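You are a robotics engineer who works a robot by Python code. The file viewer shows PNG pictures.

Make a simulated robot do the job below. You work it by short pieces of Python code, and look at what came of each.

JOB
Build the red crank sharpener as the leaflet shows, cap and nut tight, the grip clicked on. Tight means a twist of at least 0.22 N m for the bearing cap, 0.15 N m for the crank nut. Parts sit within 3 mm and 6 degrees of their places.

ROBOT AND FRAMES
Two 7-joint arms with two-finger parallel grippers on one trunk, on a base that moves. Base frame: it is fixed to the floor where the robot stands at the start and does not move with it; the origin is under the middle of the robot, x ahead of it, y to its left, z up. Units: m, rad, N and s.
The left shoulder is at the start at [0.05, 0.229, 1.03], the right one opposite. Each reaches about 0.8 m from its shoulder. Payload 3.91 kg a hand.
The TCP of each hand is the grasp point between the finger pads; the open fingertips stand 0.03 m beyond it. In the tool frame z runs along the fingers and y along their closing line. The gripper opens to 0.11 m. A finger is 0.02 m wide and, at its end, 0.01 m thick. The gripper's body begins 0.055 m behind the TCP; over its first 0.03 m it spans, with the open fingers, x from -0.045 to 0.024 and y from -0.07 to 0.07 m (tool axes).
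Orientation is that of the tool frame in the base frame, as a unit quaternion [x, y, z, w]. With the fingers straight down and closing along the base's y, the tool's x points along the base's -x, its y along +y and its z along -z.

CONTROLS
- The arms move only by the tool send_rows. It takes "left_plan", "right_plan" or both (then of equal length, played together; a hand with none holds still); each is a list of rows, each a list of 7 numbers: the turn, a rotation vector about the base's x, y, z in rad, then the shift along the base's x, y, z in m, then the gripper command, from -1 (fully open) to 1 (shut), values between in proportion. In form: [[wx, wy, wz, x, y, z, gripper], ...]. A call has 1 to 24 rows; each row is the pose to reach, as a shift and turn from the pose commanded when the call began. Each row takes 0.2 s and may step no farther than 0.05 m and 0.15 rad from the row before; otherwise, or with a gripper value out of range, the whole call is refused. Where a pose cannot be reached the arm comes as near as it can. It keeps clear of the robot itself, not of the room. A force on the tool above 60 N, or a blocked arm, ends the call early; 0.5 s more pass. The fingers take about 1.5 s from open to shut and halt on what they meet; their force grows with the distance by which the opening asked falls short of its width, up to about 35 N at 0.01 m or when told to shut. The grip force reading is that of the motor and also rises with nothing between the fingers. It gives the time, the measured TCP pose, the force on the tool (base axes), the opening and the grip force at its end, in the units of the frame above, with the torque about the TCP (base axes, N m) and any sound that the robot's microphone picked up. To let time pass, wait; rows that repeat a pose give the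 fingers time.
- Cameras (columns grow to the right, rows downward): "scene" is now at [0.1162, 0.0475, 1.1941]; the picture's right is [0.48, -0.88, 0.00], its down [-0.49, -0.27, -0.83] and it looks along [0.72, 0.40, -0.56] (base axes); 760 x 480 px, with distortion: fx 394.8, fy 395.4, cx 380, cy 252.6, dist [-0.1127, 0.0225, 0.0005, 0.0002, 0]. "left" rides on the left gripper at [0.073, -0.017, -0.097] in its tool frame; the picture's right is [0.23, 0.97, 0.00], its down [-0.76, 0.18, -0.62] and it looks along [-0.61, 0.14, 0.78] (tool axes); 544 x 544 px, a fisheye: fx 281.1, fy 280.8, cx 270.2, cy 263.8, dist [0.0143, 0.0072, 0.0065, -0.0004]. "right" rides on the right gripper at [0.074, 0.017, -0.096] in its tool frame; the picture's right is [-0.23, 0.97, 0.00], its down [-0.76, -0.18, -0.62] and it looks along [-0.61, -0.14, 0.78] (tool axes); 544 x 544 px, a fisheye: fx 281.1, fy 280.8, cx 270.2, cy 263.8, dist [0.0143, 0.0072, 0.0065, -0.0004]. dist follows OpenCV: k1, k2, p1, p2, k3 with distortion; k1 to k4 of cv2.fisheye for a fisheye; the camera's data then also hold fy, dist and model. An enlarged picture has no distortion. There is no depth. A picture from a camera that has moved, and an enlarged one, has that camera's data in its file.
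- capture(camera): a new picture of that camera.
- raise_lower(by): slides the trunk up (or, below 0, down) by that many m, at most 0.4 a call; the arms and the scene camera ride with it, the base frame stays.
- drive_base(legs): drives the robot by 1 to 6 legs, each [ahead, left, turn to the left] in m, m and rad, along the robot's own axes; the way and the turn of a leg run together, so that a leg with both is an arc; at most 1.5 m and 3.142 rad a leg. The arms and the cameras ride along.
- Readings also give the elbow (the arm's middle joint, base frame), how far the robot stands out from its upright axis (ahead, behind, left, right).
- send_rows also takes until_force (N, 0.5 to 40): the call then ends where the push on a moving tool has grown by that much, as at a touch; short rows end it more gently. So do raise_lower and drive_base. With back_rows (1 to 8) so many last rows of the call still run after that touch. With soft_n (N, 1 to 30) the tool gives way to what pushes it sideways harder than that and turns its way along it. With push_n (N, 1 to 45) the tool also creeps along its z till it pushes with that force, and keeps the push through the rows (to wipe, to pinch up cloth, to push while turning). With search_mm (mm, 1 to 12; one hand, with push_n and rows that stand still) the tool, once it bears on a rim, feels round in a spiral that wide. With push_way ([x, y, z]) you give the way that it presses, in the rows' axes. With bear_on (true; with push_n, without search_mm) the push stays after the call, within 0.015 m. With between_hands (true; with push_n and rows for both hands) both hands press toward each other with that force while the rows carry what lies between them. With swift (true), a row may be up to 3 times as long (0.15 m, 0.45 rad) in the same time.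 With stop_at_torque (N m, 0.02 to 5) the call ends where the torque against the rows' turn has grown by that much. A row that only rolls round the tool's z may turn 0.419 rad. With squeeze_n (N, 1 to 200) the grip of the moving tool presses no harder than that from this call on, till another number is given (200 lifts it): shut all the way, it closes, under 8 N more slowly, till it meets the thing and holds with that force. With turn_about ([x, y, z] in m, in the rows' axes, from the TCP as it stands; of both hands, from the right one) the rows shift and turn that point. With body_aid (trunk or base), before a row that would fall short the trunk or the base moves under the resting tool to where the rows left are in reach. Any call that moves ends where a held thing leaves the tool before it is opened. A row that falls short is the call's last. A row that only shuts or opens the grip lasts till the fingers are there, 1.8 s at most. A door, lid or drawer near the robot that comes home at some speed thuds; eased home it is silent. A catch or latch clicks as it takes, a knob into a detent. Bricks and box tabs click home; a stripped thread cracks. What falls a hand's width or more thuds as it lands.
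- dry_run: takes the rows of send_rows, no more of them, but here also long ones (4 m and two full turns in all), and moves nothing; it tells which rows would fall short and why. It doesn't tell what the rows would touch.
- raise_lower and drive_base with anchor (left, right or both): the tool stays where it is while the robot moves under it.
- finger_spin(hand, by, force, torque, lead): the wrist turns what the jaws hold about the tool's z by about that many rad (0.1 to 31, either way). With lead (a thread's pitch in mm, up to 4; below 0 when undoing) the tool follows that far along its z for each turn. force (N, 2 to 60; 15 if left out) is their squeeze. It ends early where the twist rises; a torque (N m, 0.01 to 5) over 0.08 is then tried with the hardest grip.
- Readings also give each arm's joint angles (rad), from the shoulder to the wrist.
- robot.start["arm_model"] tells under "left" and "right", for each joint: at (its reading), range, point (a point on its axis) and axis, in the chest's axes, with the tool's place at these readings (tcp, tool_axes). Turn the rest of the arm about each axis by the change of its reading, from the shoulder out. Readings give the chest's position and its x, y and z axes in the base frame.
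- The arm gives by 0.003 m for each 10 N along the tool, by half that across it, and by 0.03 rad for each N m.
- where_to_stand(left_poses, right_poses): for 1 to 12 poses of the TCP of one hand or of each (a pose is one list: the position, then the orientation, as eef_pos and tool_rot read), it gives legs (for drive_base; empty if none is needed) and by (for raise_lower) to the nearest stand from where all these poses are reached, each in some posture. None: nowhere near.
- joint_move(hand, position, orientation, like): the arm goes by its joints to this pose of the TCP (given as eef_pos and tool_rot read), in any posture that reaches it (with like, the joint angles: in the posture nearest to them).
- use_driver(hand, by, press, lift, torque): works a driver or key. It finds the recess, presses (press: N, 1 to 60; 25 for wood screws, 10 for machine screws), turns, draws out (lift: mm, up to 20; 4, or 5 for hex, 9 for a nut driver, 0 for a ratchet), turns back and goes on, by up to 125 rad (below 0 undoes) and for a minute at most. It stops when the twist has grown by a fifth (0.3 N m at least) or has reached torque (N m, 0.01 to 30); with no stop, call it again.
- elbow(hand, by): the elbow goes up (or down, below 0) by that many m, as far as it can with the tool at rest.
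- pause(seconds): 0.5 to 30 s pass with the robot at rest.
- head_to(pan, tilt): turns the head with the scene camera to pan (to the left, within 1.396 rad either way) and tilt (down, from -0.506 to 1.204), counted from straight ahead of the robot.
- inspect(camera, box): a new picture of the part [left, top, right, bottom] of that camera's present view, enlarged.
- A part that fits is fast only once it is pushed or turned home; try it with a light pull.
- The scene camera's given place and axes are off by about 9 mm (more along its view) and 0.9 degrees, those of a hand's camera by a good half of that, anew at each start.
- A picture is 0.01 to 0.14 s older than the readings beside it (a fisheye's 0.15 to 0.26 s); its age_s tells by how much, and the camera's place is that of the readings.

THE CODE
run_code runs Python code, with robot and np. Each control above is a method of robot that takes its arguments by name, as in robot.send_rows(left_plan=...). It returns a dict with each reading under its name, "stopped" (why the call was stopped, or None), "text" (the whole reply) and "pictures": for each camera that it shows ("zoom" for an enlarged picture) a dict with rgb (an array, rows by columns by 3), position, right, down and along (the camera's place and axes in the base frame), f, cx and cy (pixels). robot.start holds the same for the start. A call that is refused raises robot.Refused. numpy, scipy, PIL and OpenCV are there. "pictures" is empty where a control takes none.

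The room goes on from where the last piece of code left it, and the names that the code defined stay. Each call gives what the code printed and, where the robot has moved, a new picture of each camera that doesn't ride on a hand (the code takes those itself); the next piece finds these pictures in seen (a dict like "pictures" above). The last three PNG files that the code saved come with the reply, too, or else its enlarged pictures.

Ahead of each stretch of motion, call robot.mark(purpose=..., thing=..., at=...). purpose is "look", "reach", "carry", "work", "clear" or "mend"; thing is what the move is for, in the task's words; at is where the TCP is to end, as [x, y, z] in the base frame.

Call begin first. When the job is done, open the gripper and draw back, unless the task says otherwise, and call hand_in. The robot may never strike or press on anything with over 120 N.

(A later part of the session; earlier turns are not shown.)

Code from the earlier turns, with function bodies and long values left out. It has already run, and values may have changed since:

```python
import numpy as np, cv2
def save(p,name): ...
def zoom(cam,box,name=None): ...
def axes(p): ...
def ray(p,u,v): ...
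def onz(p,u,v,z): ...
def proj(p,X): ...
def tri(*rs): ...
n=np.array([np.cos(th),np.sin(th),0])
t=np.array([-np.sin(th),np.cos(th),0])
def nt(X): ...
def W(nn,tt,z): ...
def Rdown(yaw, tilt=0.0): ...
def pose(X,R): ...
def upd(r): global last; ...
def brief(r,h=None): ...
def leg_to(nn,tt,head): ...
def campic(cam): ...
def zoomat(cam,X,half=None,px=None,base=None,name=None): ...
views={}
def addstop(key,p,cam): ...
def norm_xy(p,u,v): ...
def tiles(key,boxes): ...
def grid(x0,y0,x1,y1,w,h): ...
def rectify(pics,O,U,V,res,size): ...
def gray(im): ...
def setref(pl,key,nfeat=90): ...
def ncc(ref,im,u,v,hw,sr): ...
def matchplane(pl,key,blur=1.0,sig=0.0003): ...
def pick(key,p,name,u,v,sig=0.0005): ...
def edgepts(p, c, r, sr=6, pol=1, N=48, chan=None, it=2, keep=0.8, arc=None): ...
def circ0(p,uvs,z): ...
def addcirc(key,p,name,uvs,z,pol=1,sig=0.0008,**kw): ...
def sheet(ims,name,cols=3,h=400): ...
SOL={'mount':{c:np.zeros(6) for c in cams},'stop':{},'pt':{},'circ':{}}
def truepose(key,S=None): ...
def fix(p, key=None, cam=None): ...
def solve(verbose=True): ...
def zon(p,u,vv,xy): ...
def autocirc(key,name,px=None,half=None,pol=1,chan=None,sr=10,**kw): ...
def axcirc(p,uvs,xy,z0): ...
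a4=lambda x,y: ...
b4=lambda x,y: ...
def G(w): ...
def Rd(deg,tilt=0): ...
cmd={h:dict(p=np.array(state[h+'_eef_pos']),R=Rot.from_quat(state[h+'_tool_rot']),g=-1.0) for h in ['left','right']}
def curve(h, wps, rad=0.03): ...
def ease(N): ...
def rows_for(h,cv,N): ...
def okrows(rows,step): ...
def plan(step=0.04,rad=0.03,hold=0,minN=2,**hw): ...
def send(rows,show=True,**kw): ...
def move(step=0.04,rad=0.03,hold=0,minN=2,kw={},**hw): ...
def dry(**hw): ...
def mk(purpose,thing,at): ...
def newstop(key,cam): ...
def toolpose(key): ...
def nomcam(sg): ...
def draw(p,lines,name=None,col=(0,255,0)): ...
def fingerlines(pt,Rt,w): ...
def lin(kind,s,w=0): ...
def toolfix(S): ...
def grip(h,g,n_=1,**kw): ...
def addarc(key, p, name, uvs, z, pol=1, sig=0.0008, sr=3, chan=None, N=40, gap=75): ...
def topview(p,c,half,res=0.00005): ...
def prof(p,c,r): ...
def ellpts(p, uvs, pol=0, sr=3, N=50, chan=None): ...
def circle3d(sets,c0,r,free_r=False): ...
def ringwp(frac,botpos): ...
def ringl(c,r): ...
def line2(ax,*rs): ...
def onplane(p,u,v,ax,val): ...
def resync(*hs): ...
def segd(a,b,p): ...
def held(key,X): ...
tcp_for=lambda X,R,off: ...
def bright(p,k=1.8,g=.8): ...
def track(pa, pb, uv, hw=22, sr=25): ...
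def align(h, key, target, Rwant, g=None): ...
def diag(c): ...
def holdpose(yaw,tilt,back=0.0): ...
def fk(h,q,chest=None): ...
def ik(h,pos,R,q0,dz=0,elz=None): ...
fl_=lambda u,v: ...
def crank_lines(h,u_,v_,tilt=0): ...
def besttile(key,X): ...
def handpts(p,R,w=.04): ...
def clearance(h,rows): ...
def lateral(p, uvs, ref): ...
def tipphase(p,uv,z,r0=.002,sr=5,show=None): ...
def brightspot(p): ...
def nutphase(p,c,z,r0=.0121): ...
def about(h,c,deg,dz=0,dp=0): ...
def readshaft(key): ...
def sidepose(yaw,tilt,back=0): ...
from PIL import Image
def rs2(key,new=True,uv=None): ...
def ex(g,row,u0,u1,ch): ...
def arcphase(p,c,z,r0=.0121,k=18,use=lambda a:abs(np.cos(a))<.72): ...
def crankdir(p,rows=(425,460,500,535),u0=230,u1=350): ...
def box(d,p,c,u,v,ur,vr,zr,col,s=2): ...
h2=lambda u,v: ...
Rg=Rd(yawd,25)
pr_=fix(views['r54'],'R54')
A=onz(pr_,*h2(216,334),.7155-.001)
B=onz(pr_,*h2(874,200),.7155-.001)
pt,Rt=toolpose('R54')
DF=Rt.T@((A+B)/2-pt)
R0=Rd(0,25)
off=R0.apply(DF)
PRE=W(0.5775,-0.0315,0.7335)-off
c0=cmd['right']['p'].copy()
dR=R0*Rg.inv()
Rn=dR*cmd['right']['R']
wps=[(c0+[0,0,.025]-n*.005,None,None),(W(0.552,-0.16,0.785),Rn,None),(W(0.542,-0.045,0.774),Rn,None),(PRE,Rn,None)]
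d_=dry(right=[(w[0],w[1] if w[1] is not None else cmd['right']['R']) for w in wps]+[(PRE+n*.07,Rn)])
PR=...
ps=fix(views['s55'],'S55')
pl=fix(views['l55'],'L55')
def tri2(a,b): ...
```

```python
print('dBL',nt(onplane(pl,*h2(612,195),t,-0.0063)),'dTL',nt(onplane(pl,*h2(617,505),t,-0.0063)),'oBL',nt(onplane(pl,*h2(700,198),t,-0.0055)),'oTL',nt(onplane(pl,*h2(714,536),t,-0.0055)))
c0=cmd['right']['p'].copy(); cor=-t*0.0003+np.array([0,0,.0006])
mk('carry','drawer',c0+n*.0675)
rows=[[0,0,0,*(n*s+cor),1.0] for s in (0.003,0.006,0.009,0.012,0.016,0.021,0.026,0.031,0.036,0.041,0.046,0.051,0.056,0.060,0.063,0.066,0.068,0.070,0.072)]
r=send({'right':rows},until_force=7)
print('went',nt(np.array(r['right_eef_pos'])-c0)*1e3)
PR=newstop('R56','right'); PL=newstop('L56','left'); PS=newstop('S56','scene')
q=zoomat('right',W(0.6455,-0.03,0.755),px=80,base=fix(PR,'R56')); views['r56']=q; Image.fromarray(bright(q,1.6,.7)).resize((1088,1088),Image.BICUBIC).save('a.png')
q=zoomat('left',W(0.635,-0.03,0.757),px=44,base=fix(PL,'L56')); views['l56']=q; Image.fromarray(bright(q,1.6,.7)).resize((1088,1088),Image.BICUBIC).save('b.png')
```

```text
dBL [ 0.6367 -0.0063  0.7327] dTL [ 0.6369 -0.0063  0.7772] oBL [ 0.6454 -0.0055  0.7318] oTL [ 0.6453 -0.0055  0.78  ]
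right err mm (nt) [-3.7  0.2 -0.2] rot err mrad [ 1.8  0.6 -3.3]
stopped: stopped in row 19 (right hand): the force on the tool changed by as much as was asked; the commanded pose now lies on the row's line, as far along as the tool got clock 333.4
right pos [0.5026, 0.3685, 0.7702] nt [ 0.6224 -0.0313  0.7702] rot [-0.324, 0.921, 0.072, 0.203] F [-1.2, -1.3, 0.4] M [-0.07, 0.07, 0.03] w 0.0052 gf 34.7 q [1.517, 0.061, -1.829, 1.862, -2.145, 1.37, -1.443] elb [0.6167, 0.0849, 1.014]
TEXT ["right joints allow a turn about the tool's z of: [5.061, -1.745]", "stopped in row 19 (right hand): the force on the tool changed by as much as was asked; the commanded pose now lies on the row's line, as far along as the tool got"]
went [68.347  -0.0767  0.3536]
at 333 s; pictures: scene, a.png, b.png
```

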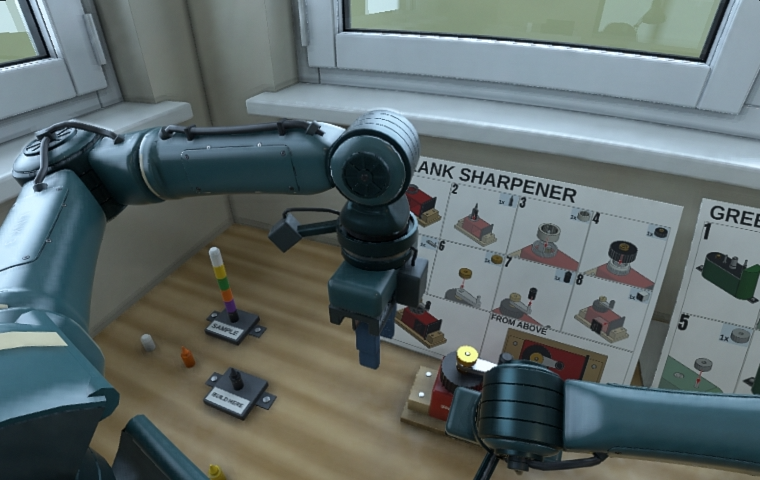

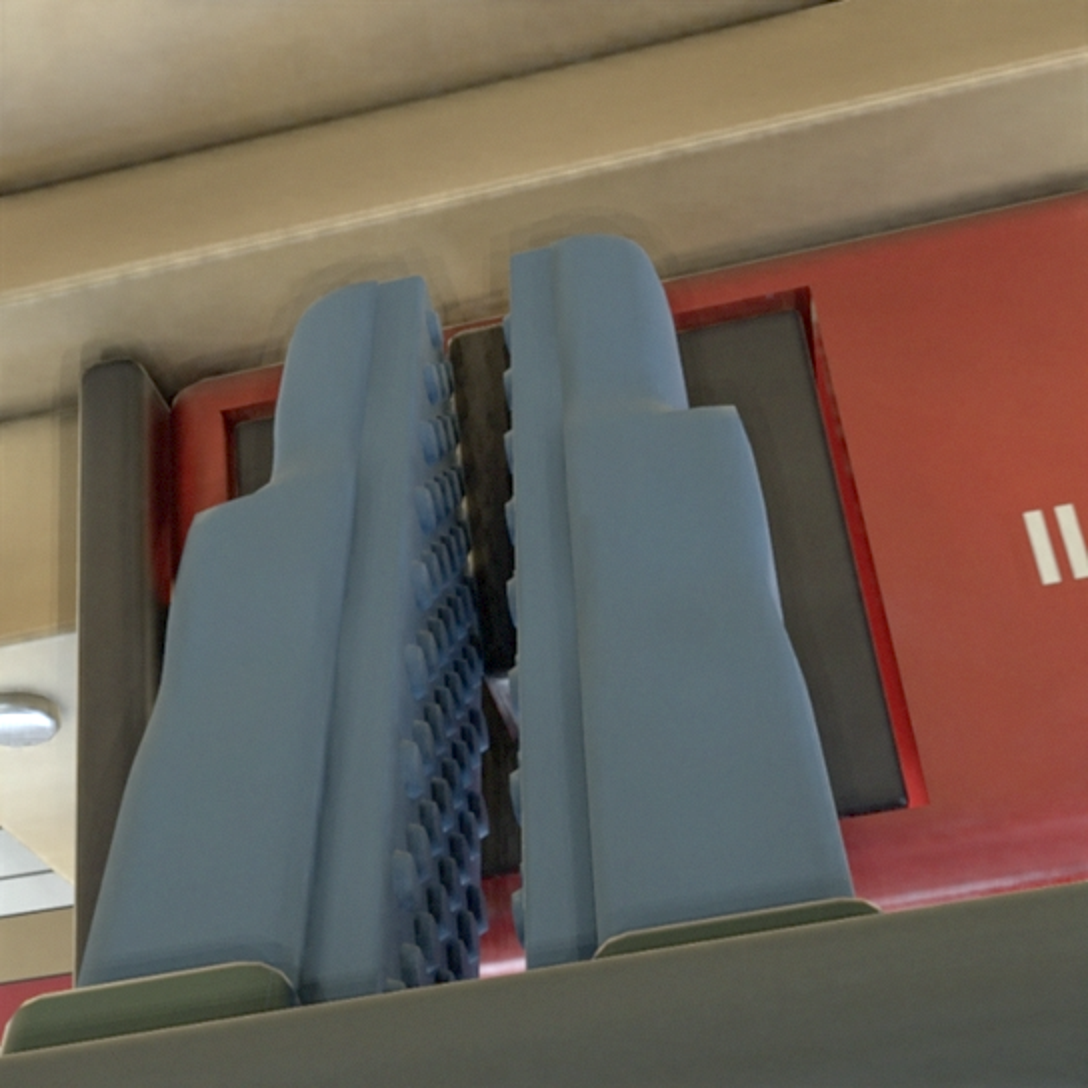

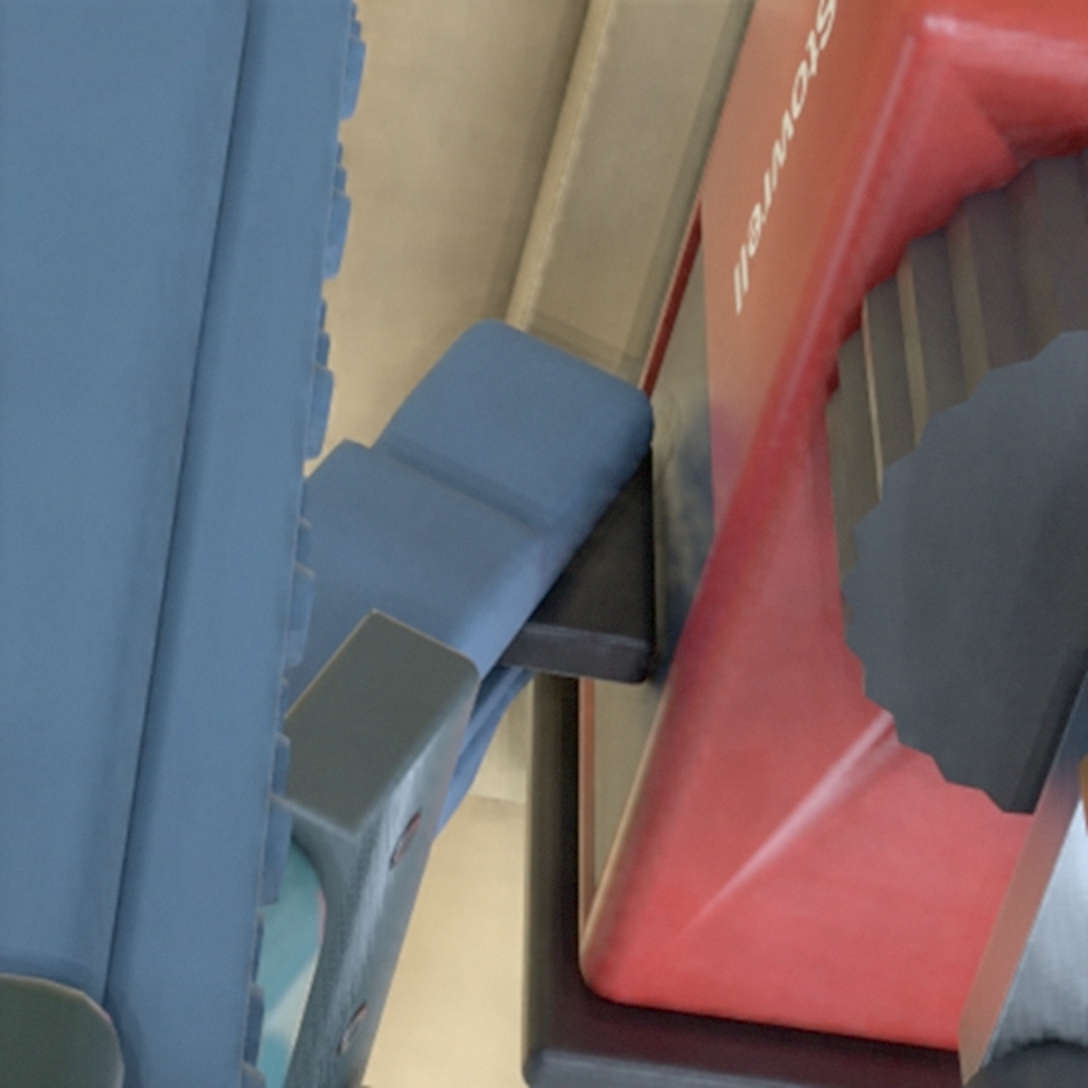

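```python
END=W(0.53,-0.16,0.87)
mk('clear','drawer',END)
r=send({'right':[[0,0,0,0,0,-.0006,G(0.008)],[0,0,0,0,0,-.0006,G(0.016)],[0,0,0,0,0,-.0006,G(0.022)],[0,0,0,0,0,-.0006,G(0.024)]]})
if r['right_gripper_width']>0.014:
    c0=cmd['right']['p'].copy()
    r=move(right=[(c0-n*.045+[0,0,.03],None,G(0.03)),(END,None,G(0.07))],step=0.03,hold=2)
    PR=newstop('R57','right'); PL=newstop('L57','left'); PS=newstop('S57','scene')
    q=zoomat('scene',W(0.675,-0.01,0.785),px=62,base=fix(PS,'S57')); views['s57']=q; Image.fromarray(bright(q,1.5,.75)).resize((1520,958),Image.BICUBIC).save('a.png')
    q=zoomat('left',W(0.635,-0.03,0.757),px=44,base=fix(PL,'L57')); views['l57']=q; Image.fromarray(bright(q,1.6,.7)).resize((1088,1088),Image.BICUBIC).save('b.png')
    save(PR,'c.png')
```

```text
right err mm (nt) [ 0.4 -0.1  0.3] rot err mrad [ 1.8  0.6 -3.3]
stopped: None clock 334.5
right pos [0.503, 0.3687, 0.7699] nt [ 0.6229 -0.0314  0.7699] rot [-0.324, 0.921, 0.072, 0.203] F [0.5, 0.0, -0.2] M [-0.04, -0.02, -0.01] w 0.0226 gf 0.1 q [1.515, 0.059, -1.831, 1.861, -2.147, 1.368, -1.445] elb [0.6121, 0.0843, 1.0145]
TEXT ["right joints allow a turn about the tool's z of: [5.061, -1.745]"]
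right err mm (nt) [0.6 0.5 1.4] rot err mrad [-1.8  1.4  4.3]
stopped: None clock 337.3
right pos [0.5123, 0.2111, 0.8714] nt [ 0.5306 -0.1595  0.8714] rot [-0.328, 0.92, 0.071, 0.203] F [1.0, 0.5, -0.4] M [-0.03, 0.02, 0.02] w 0.0702 gf 0.1 q [1.728, 0.557, -1.682, 2.459, -1.941, 1.501, -1.44] elb [0.6453, -0.0674, 1.0773]
TEXT ["right joints allow a turn about the tool's z of: [4.712, -1.745]"]
at 337 s; pictures: scene, a.png, b.png, c.png
```

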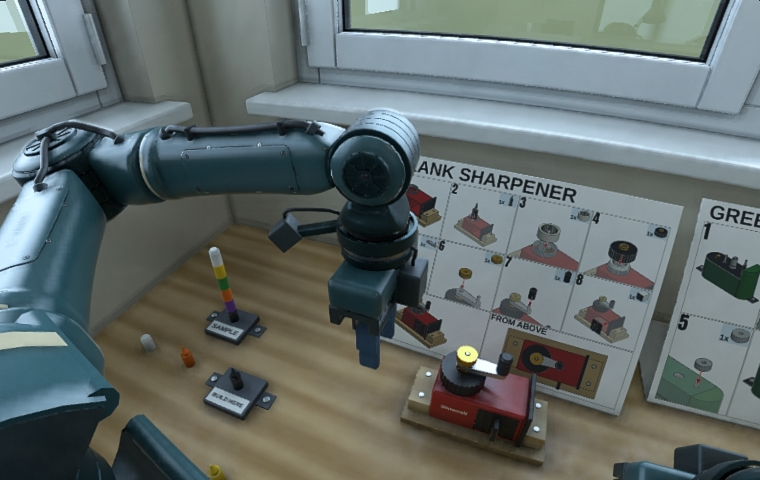

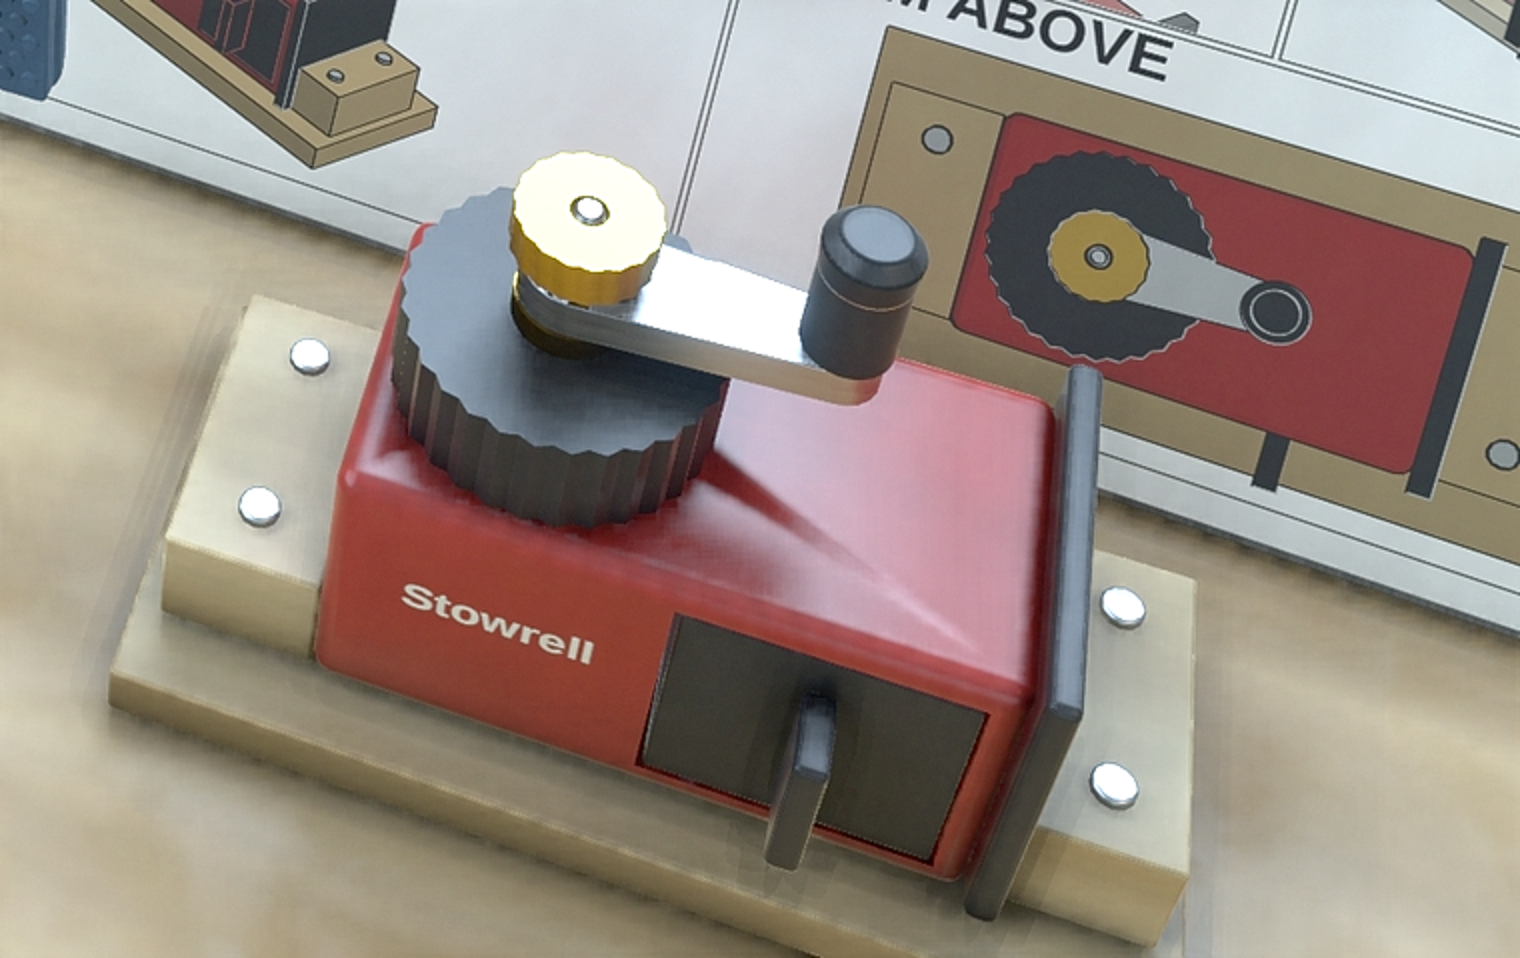

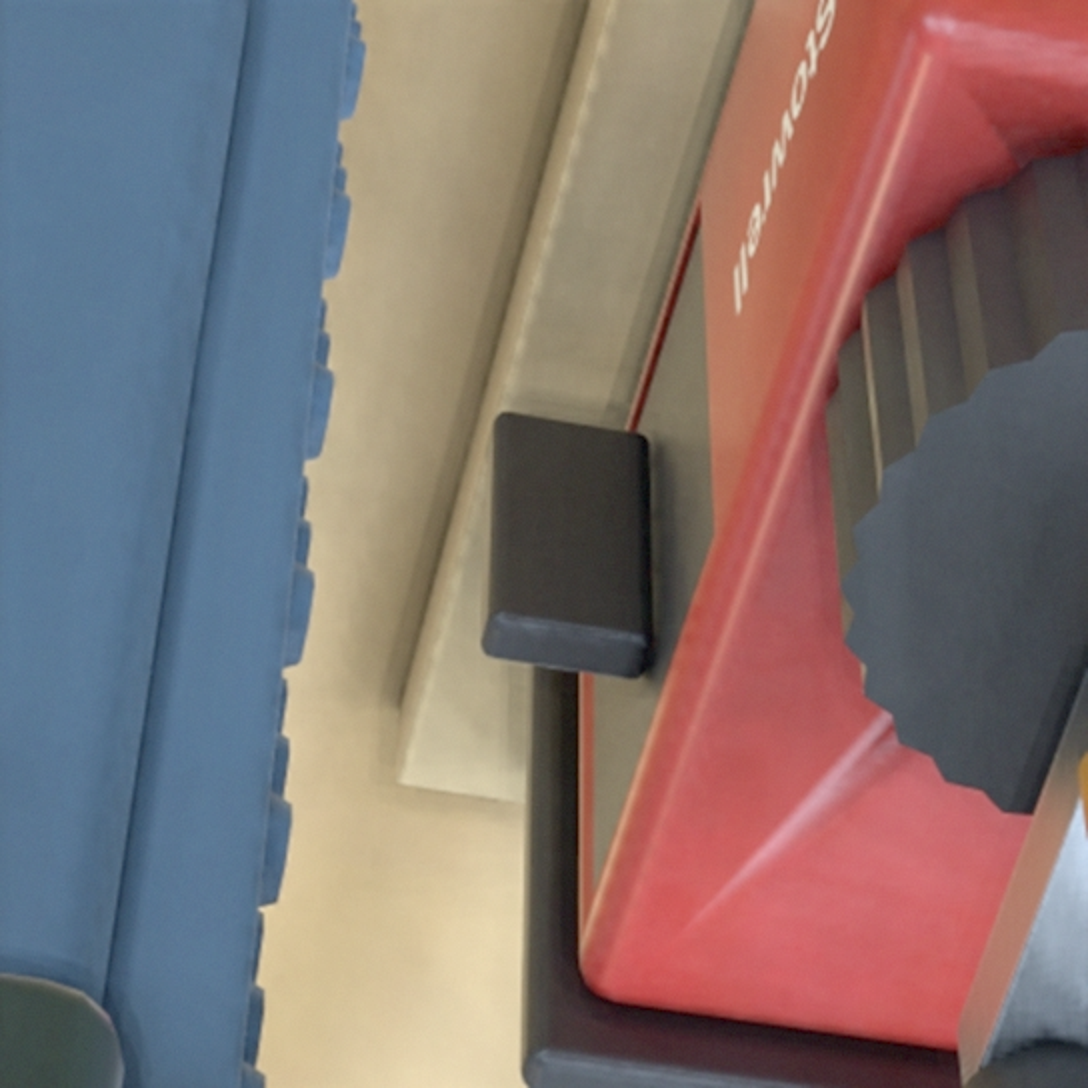

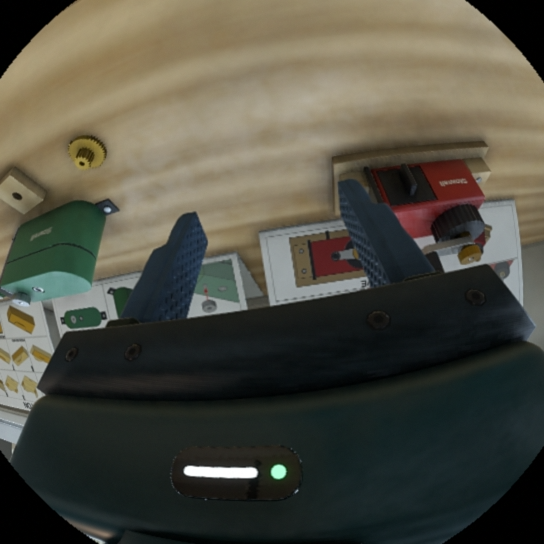

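```python
ps=fix(views['s57'],'S57')
tip=onz(ps,*h2(590,209),0.8365); gt=onz(ps,*h2(876,238),0.8495); d=gt-tip
print('tip',nt(tip),'grip top',nt(gt),'len',np.linalg.norm(d[:2]),'heading',np.degrees(np.arctan2(d@t,d@n)))
q=zoomat('right',W(0.677,0.0,0.815),px=44,base=fix(PR,'R57')); Image.fromarray(bright(q,1.7,.7)[::-1,::-1]).resize((1088,1088),Image.BICUBIC).save('a.png')
q=zoom('scene',[385,150,690,343]); Image.fromarray(bright(q,1.3,.9)).resize((1520,960),Image.BICUBIC).save('b.png')
q=zoom('scene',[100,230,400,420]); Image.fromarray(bright(q,1.3,.9)).save('c.png')
```

```text
tip [0.6764 0.0224 0.8365] grip top [ 0.6757 -0.0223  0.8495] len 0.04472147757953511 heading -90.96161242491868
at 337 s; pictures: a.png, b.png, c.png
```

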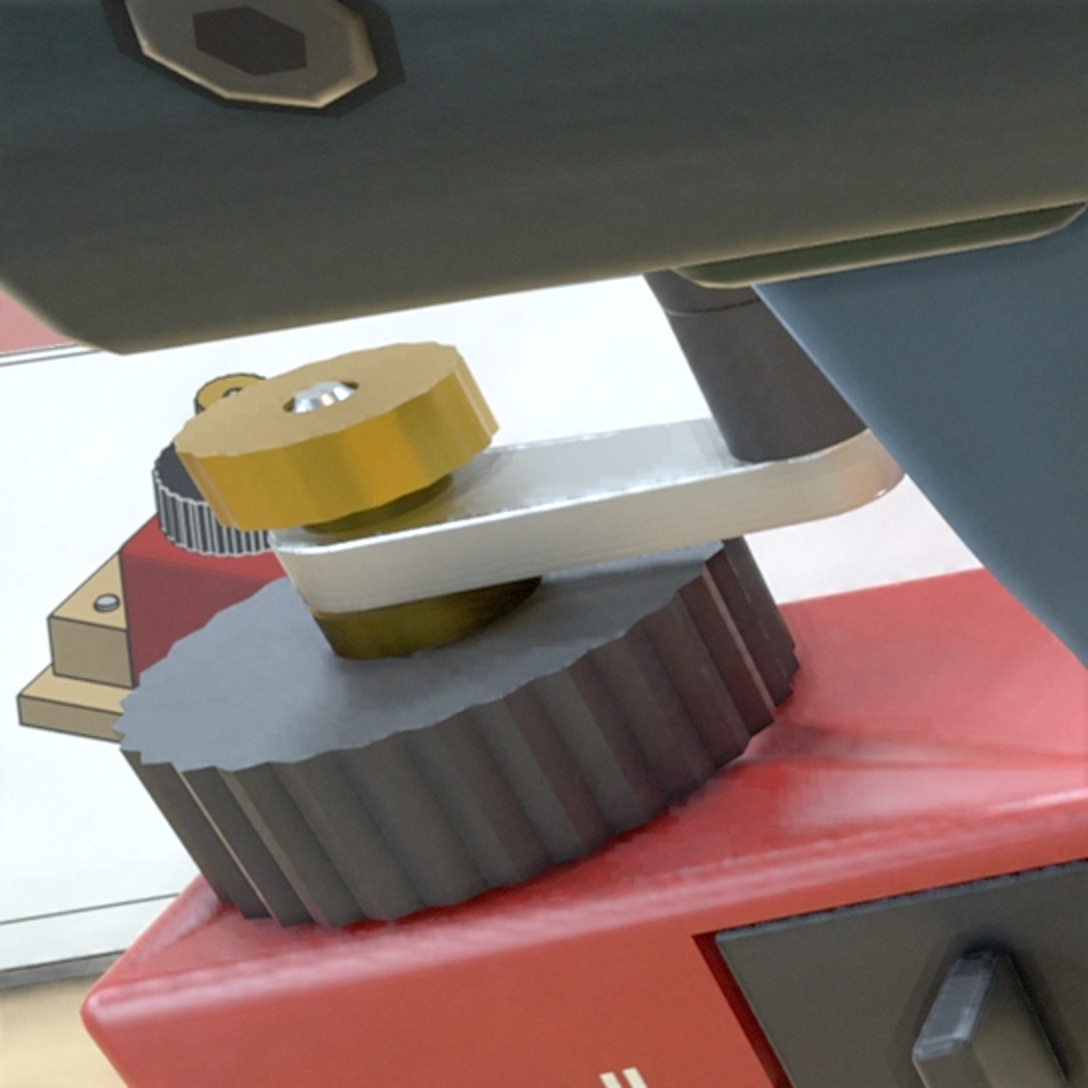

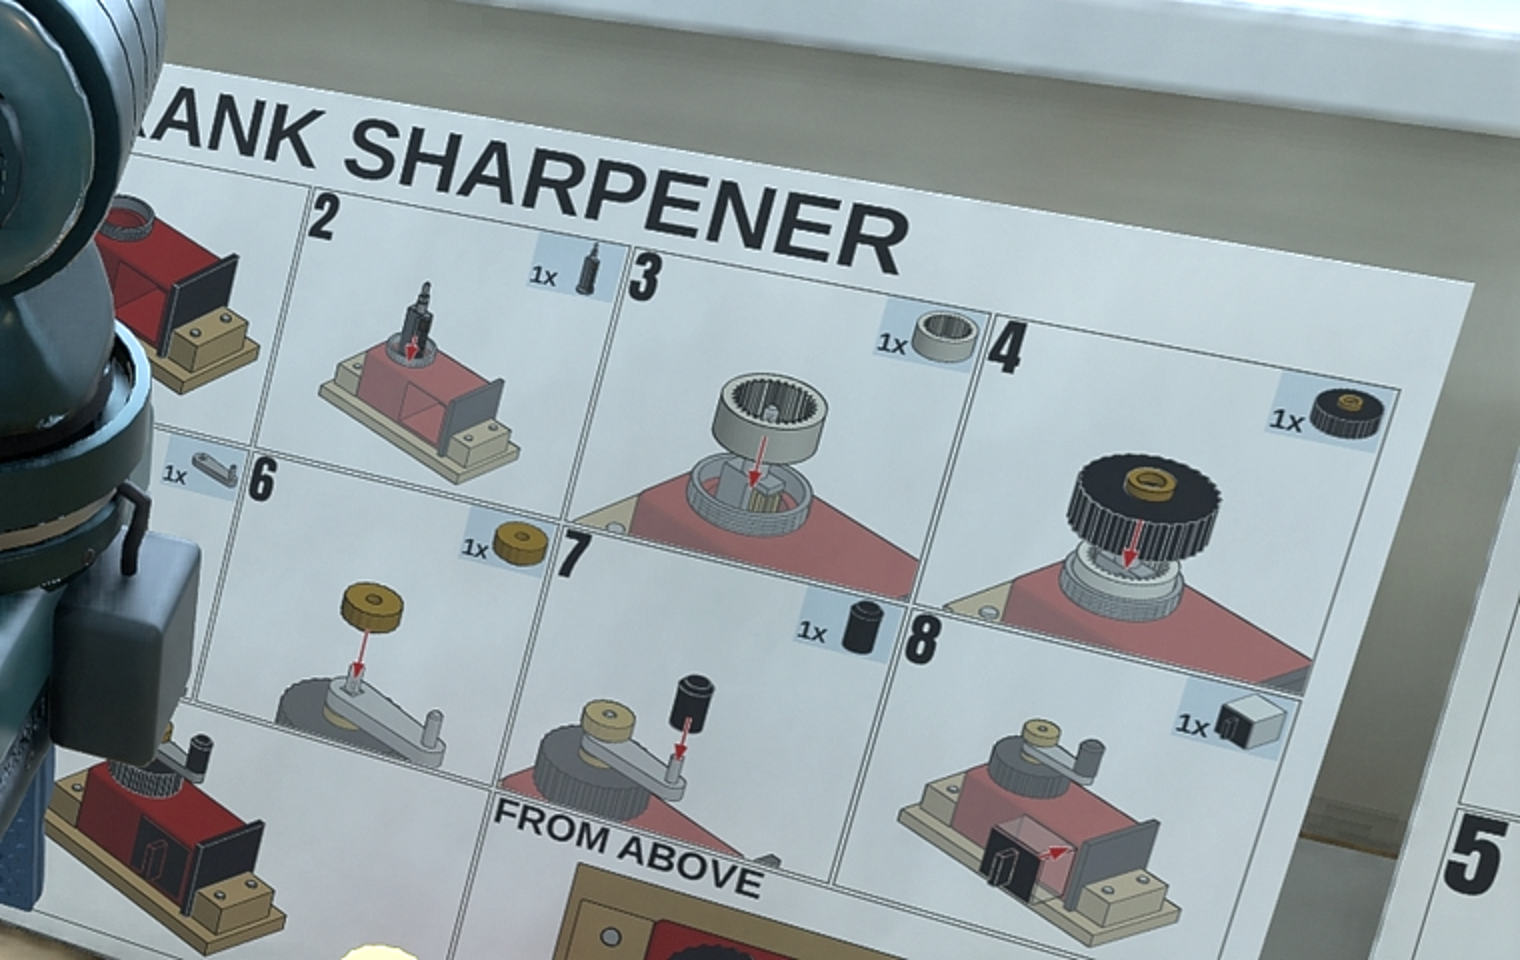

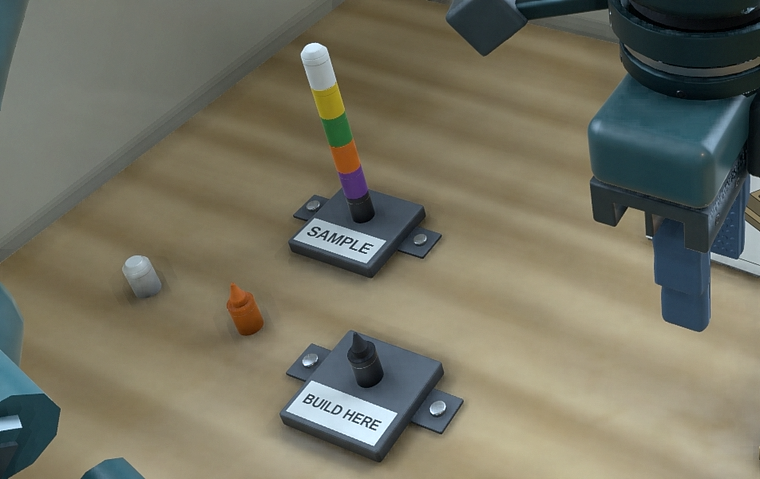

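Request:
hand_in()

```text
Handed in.
```

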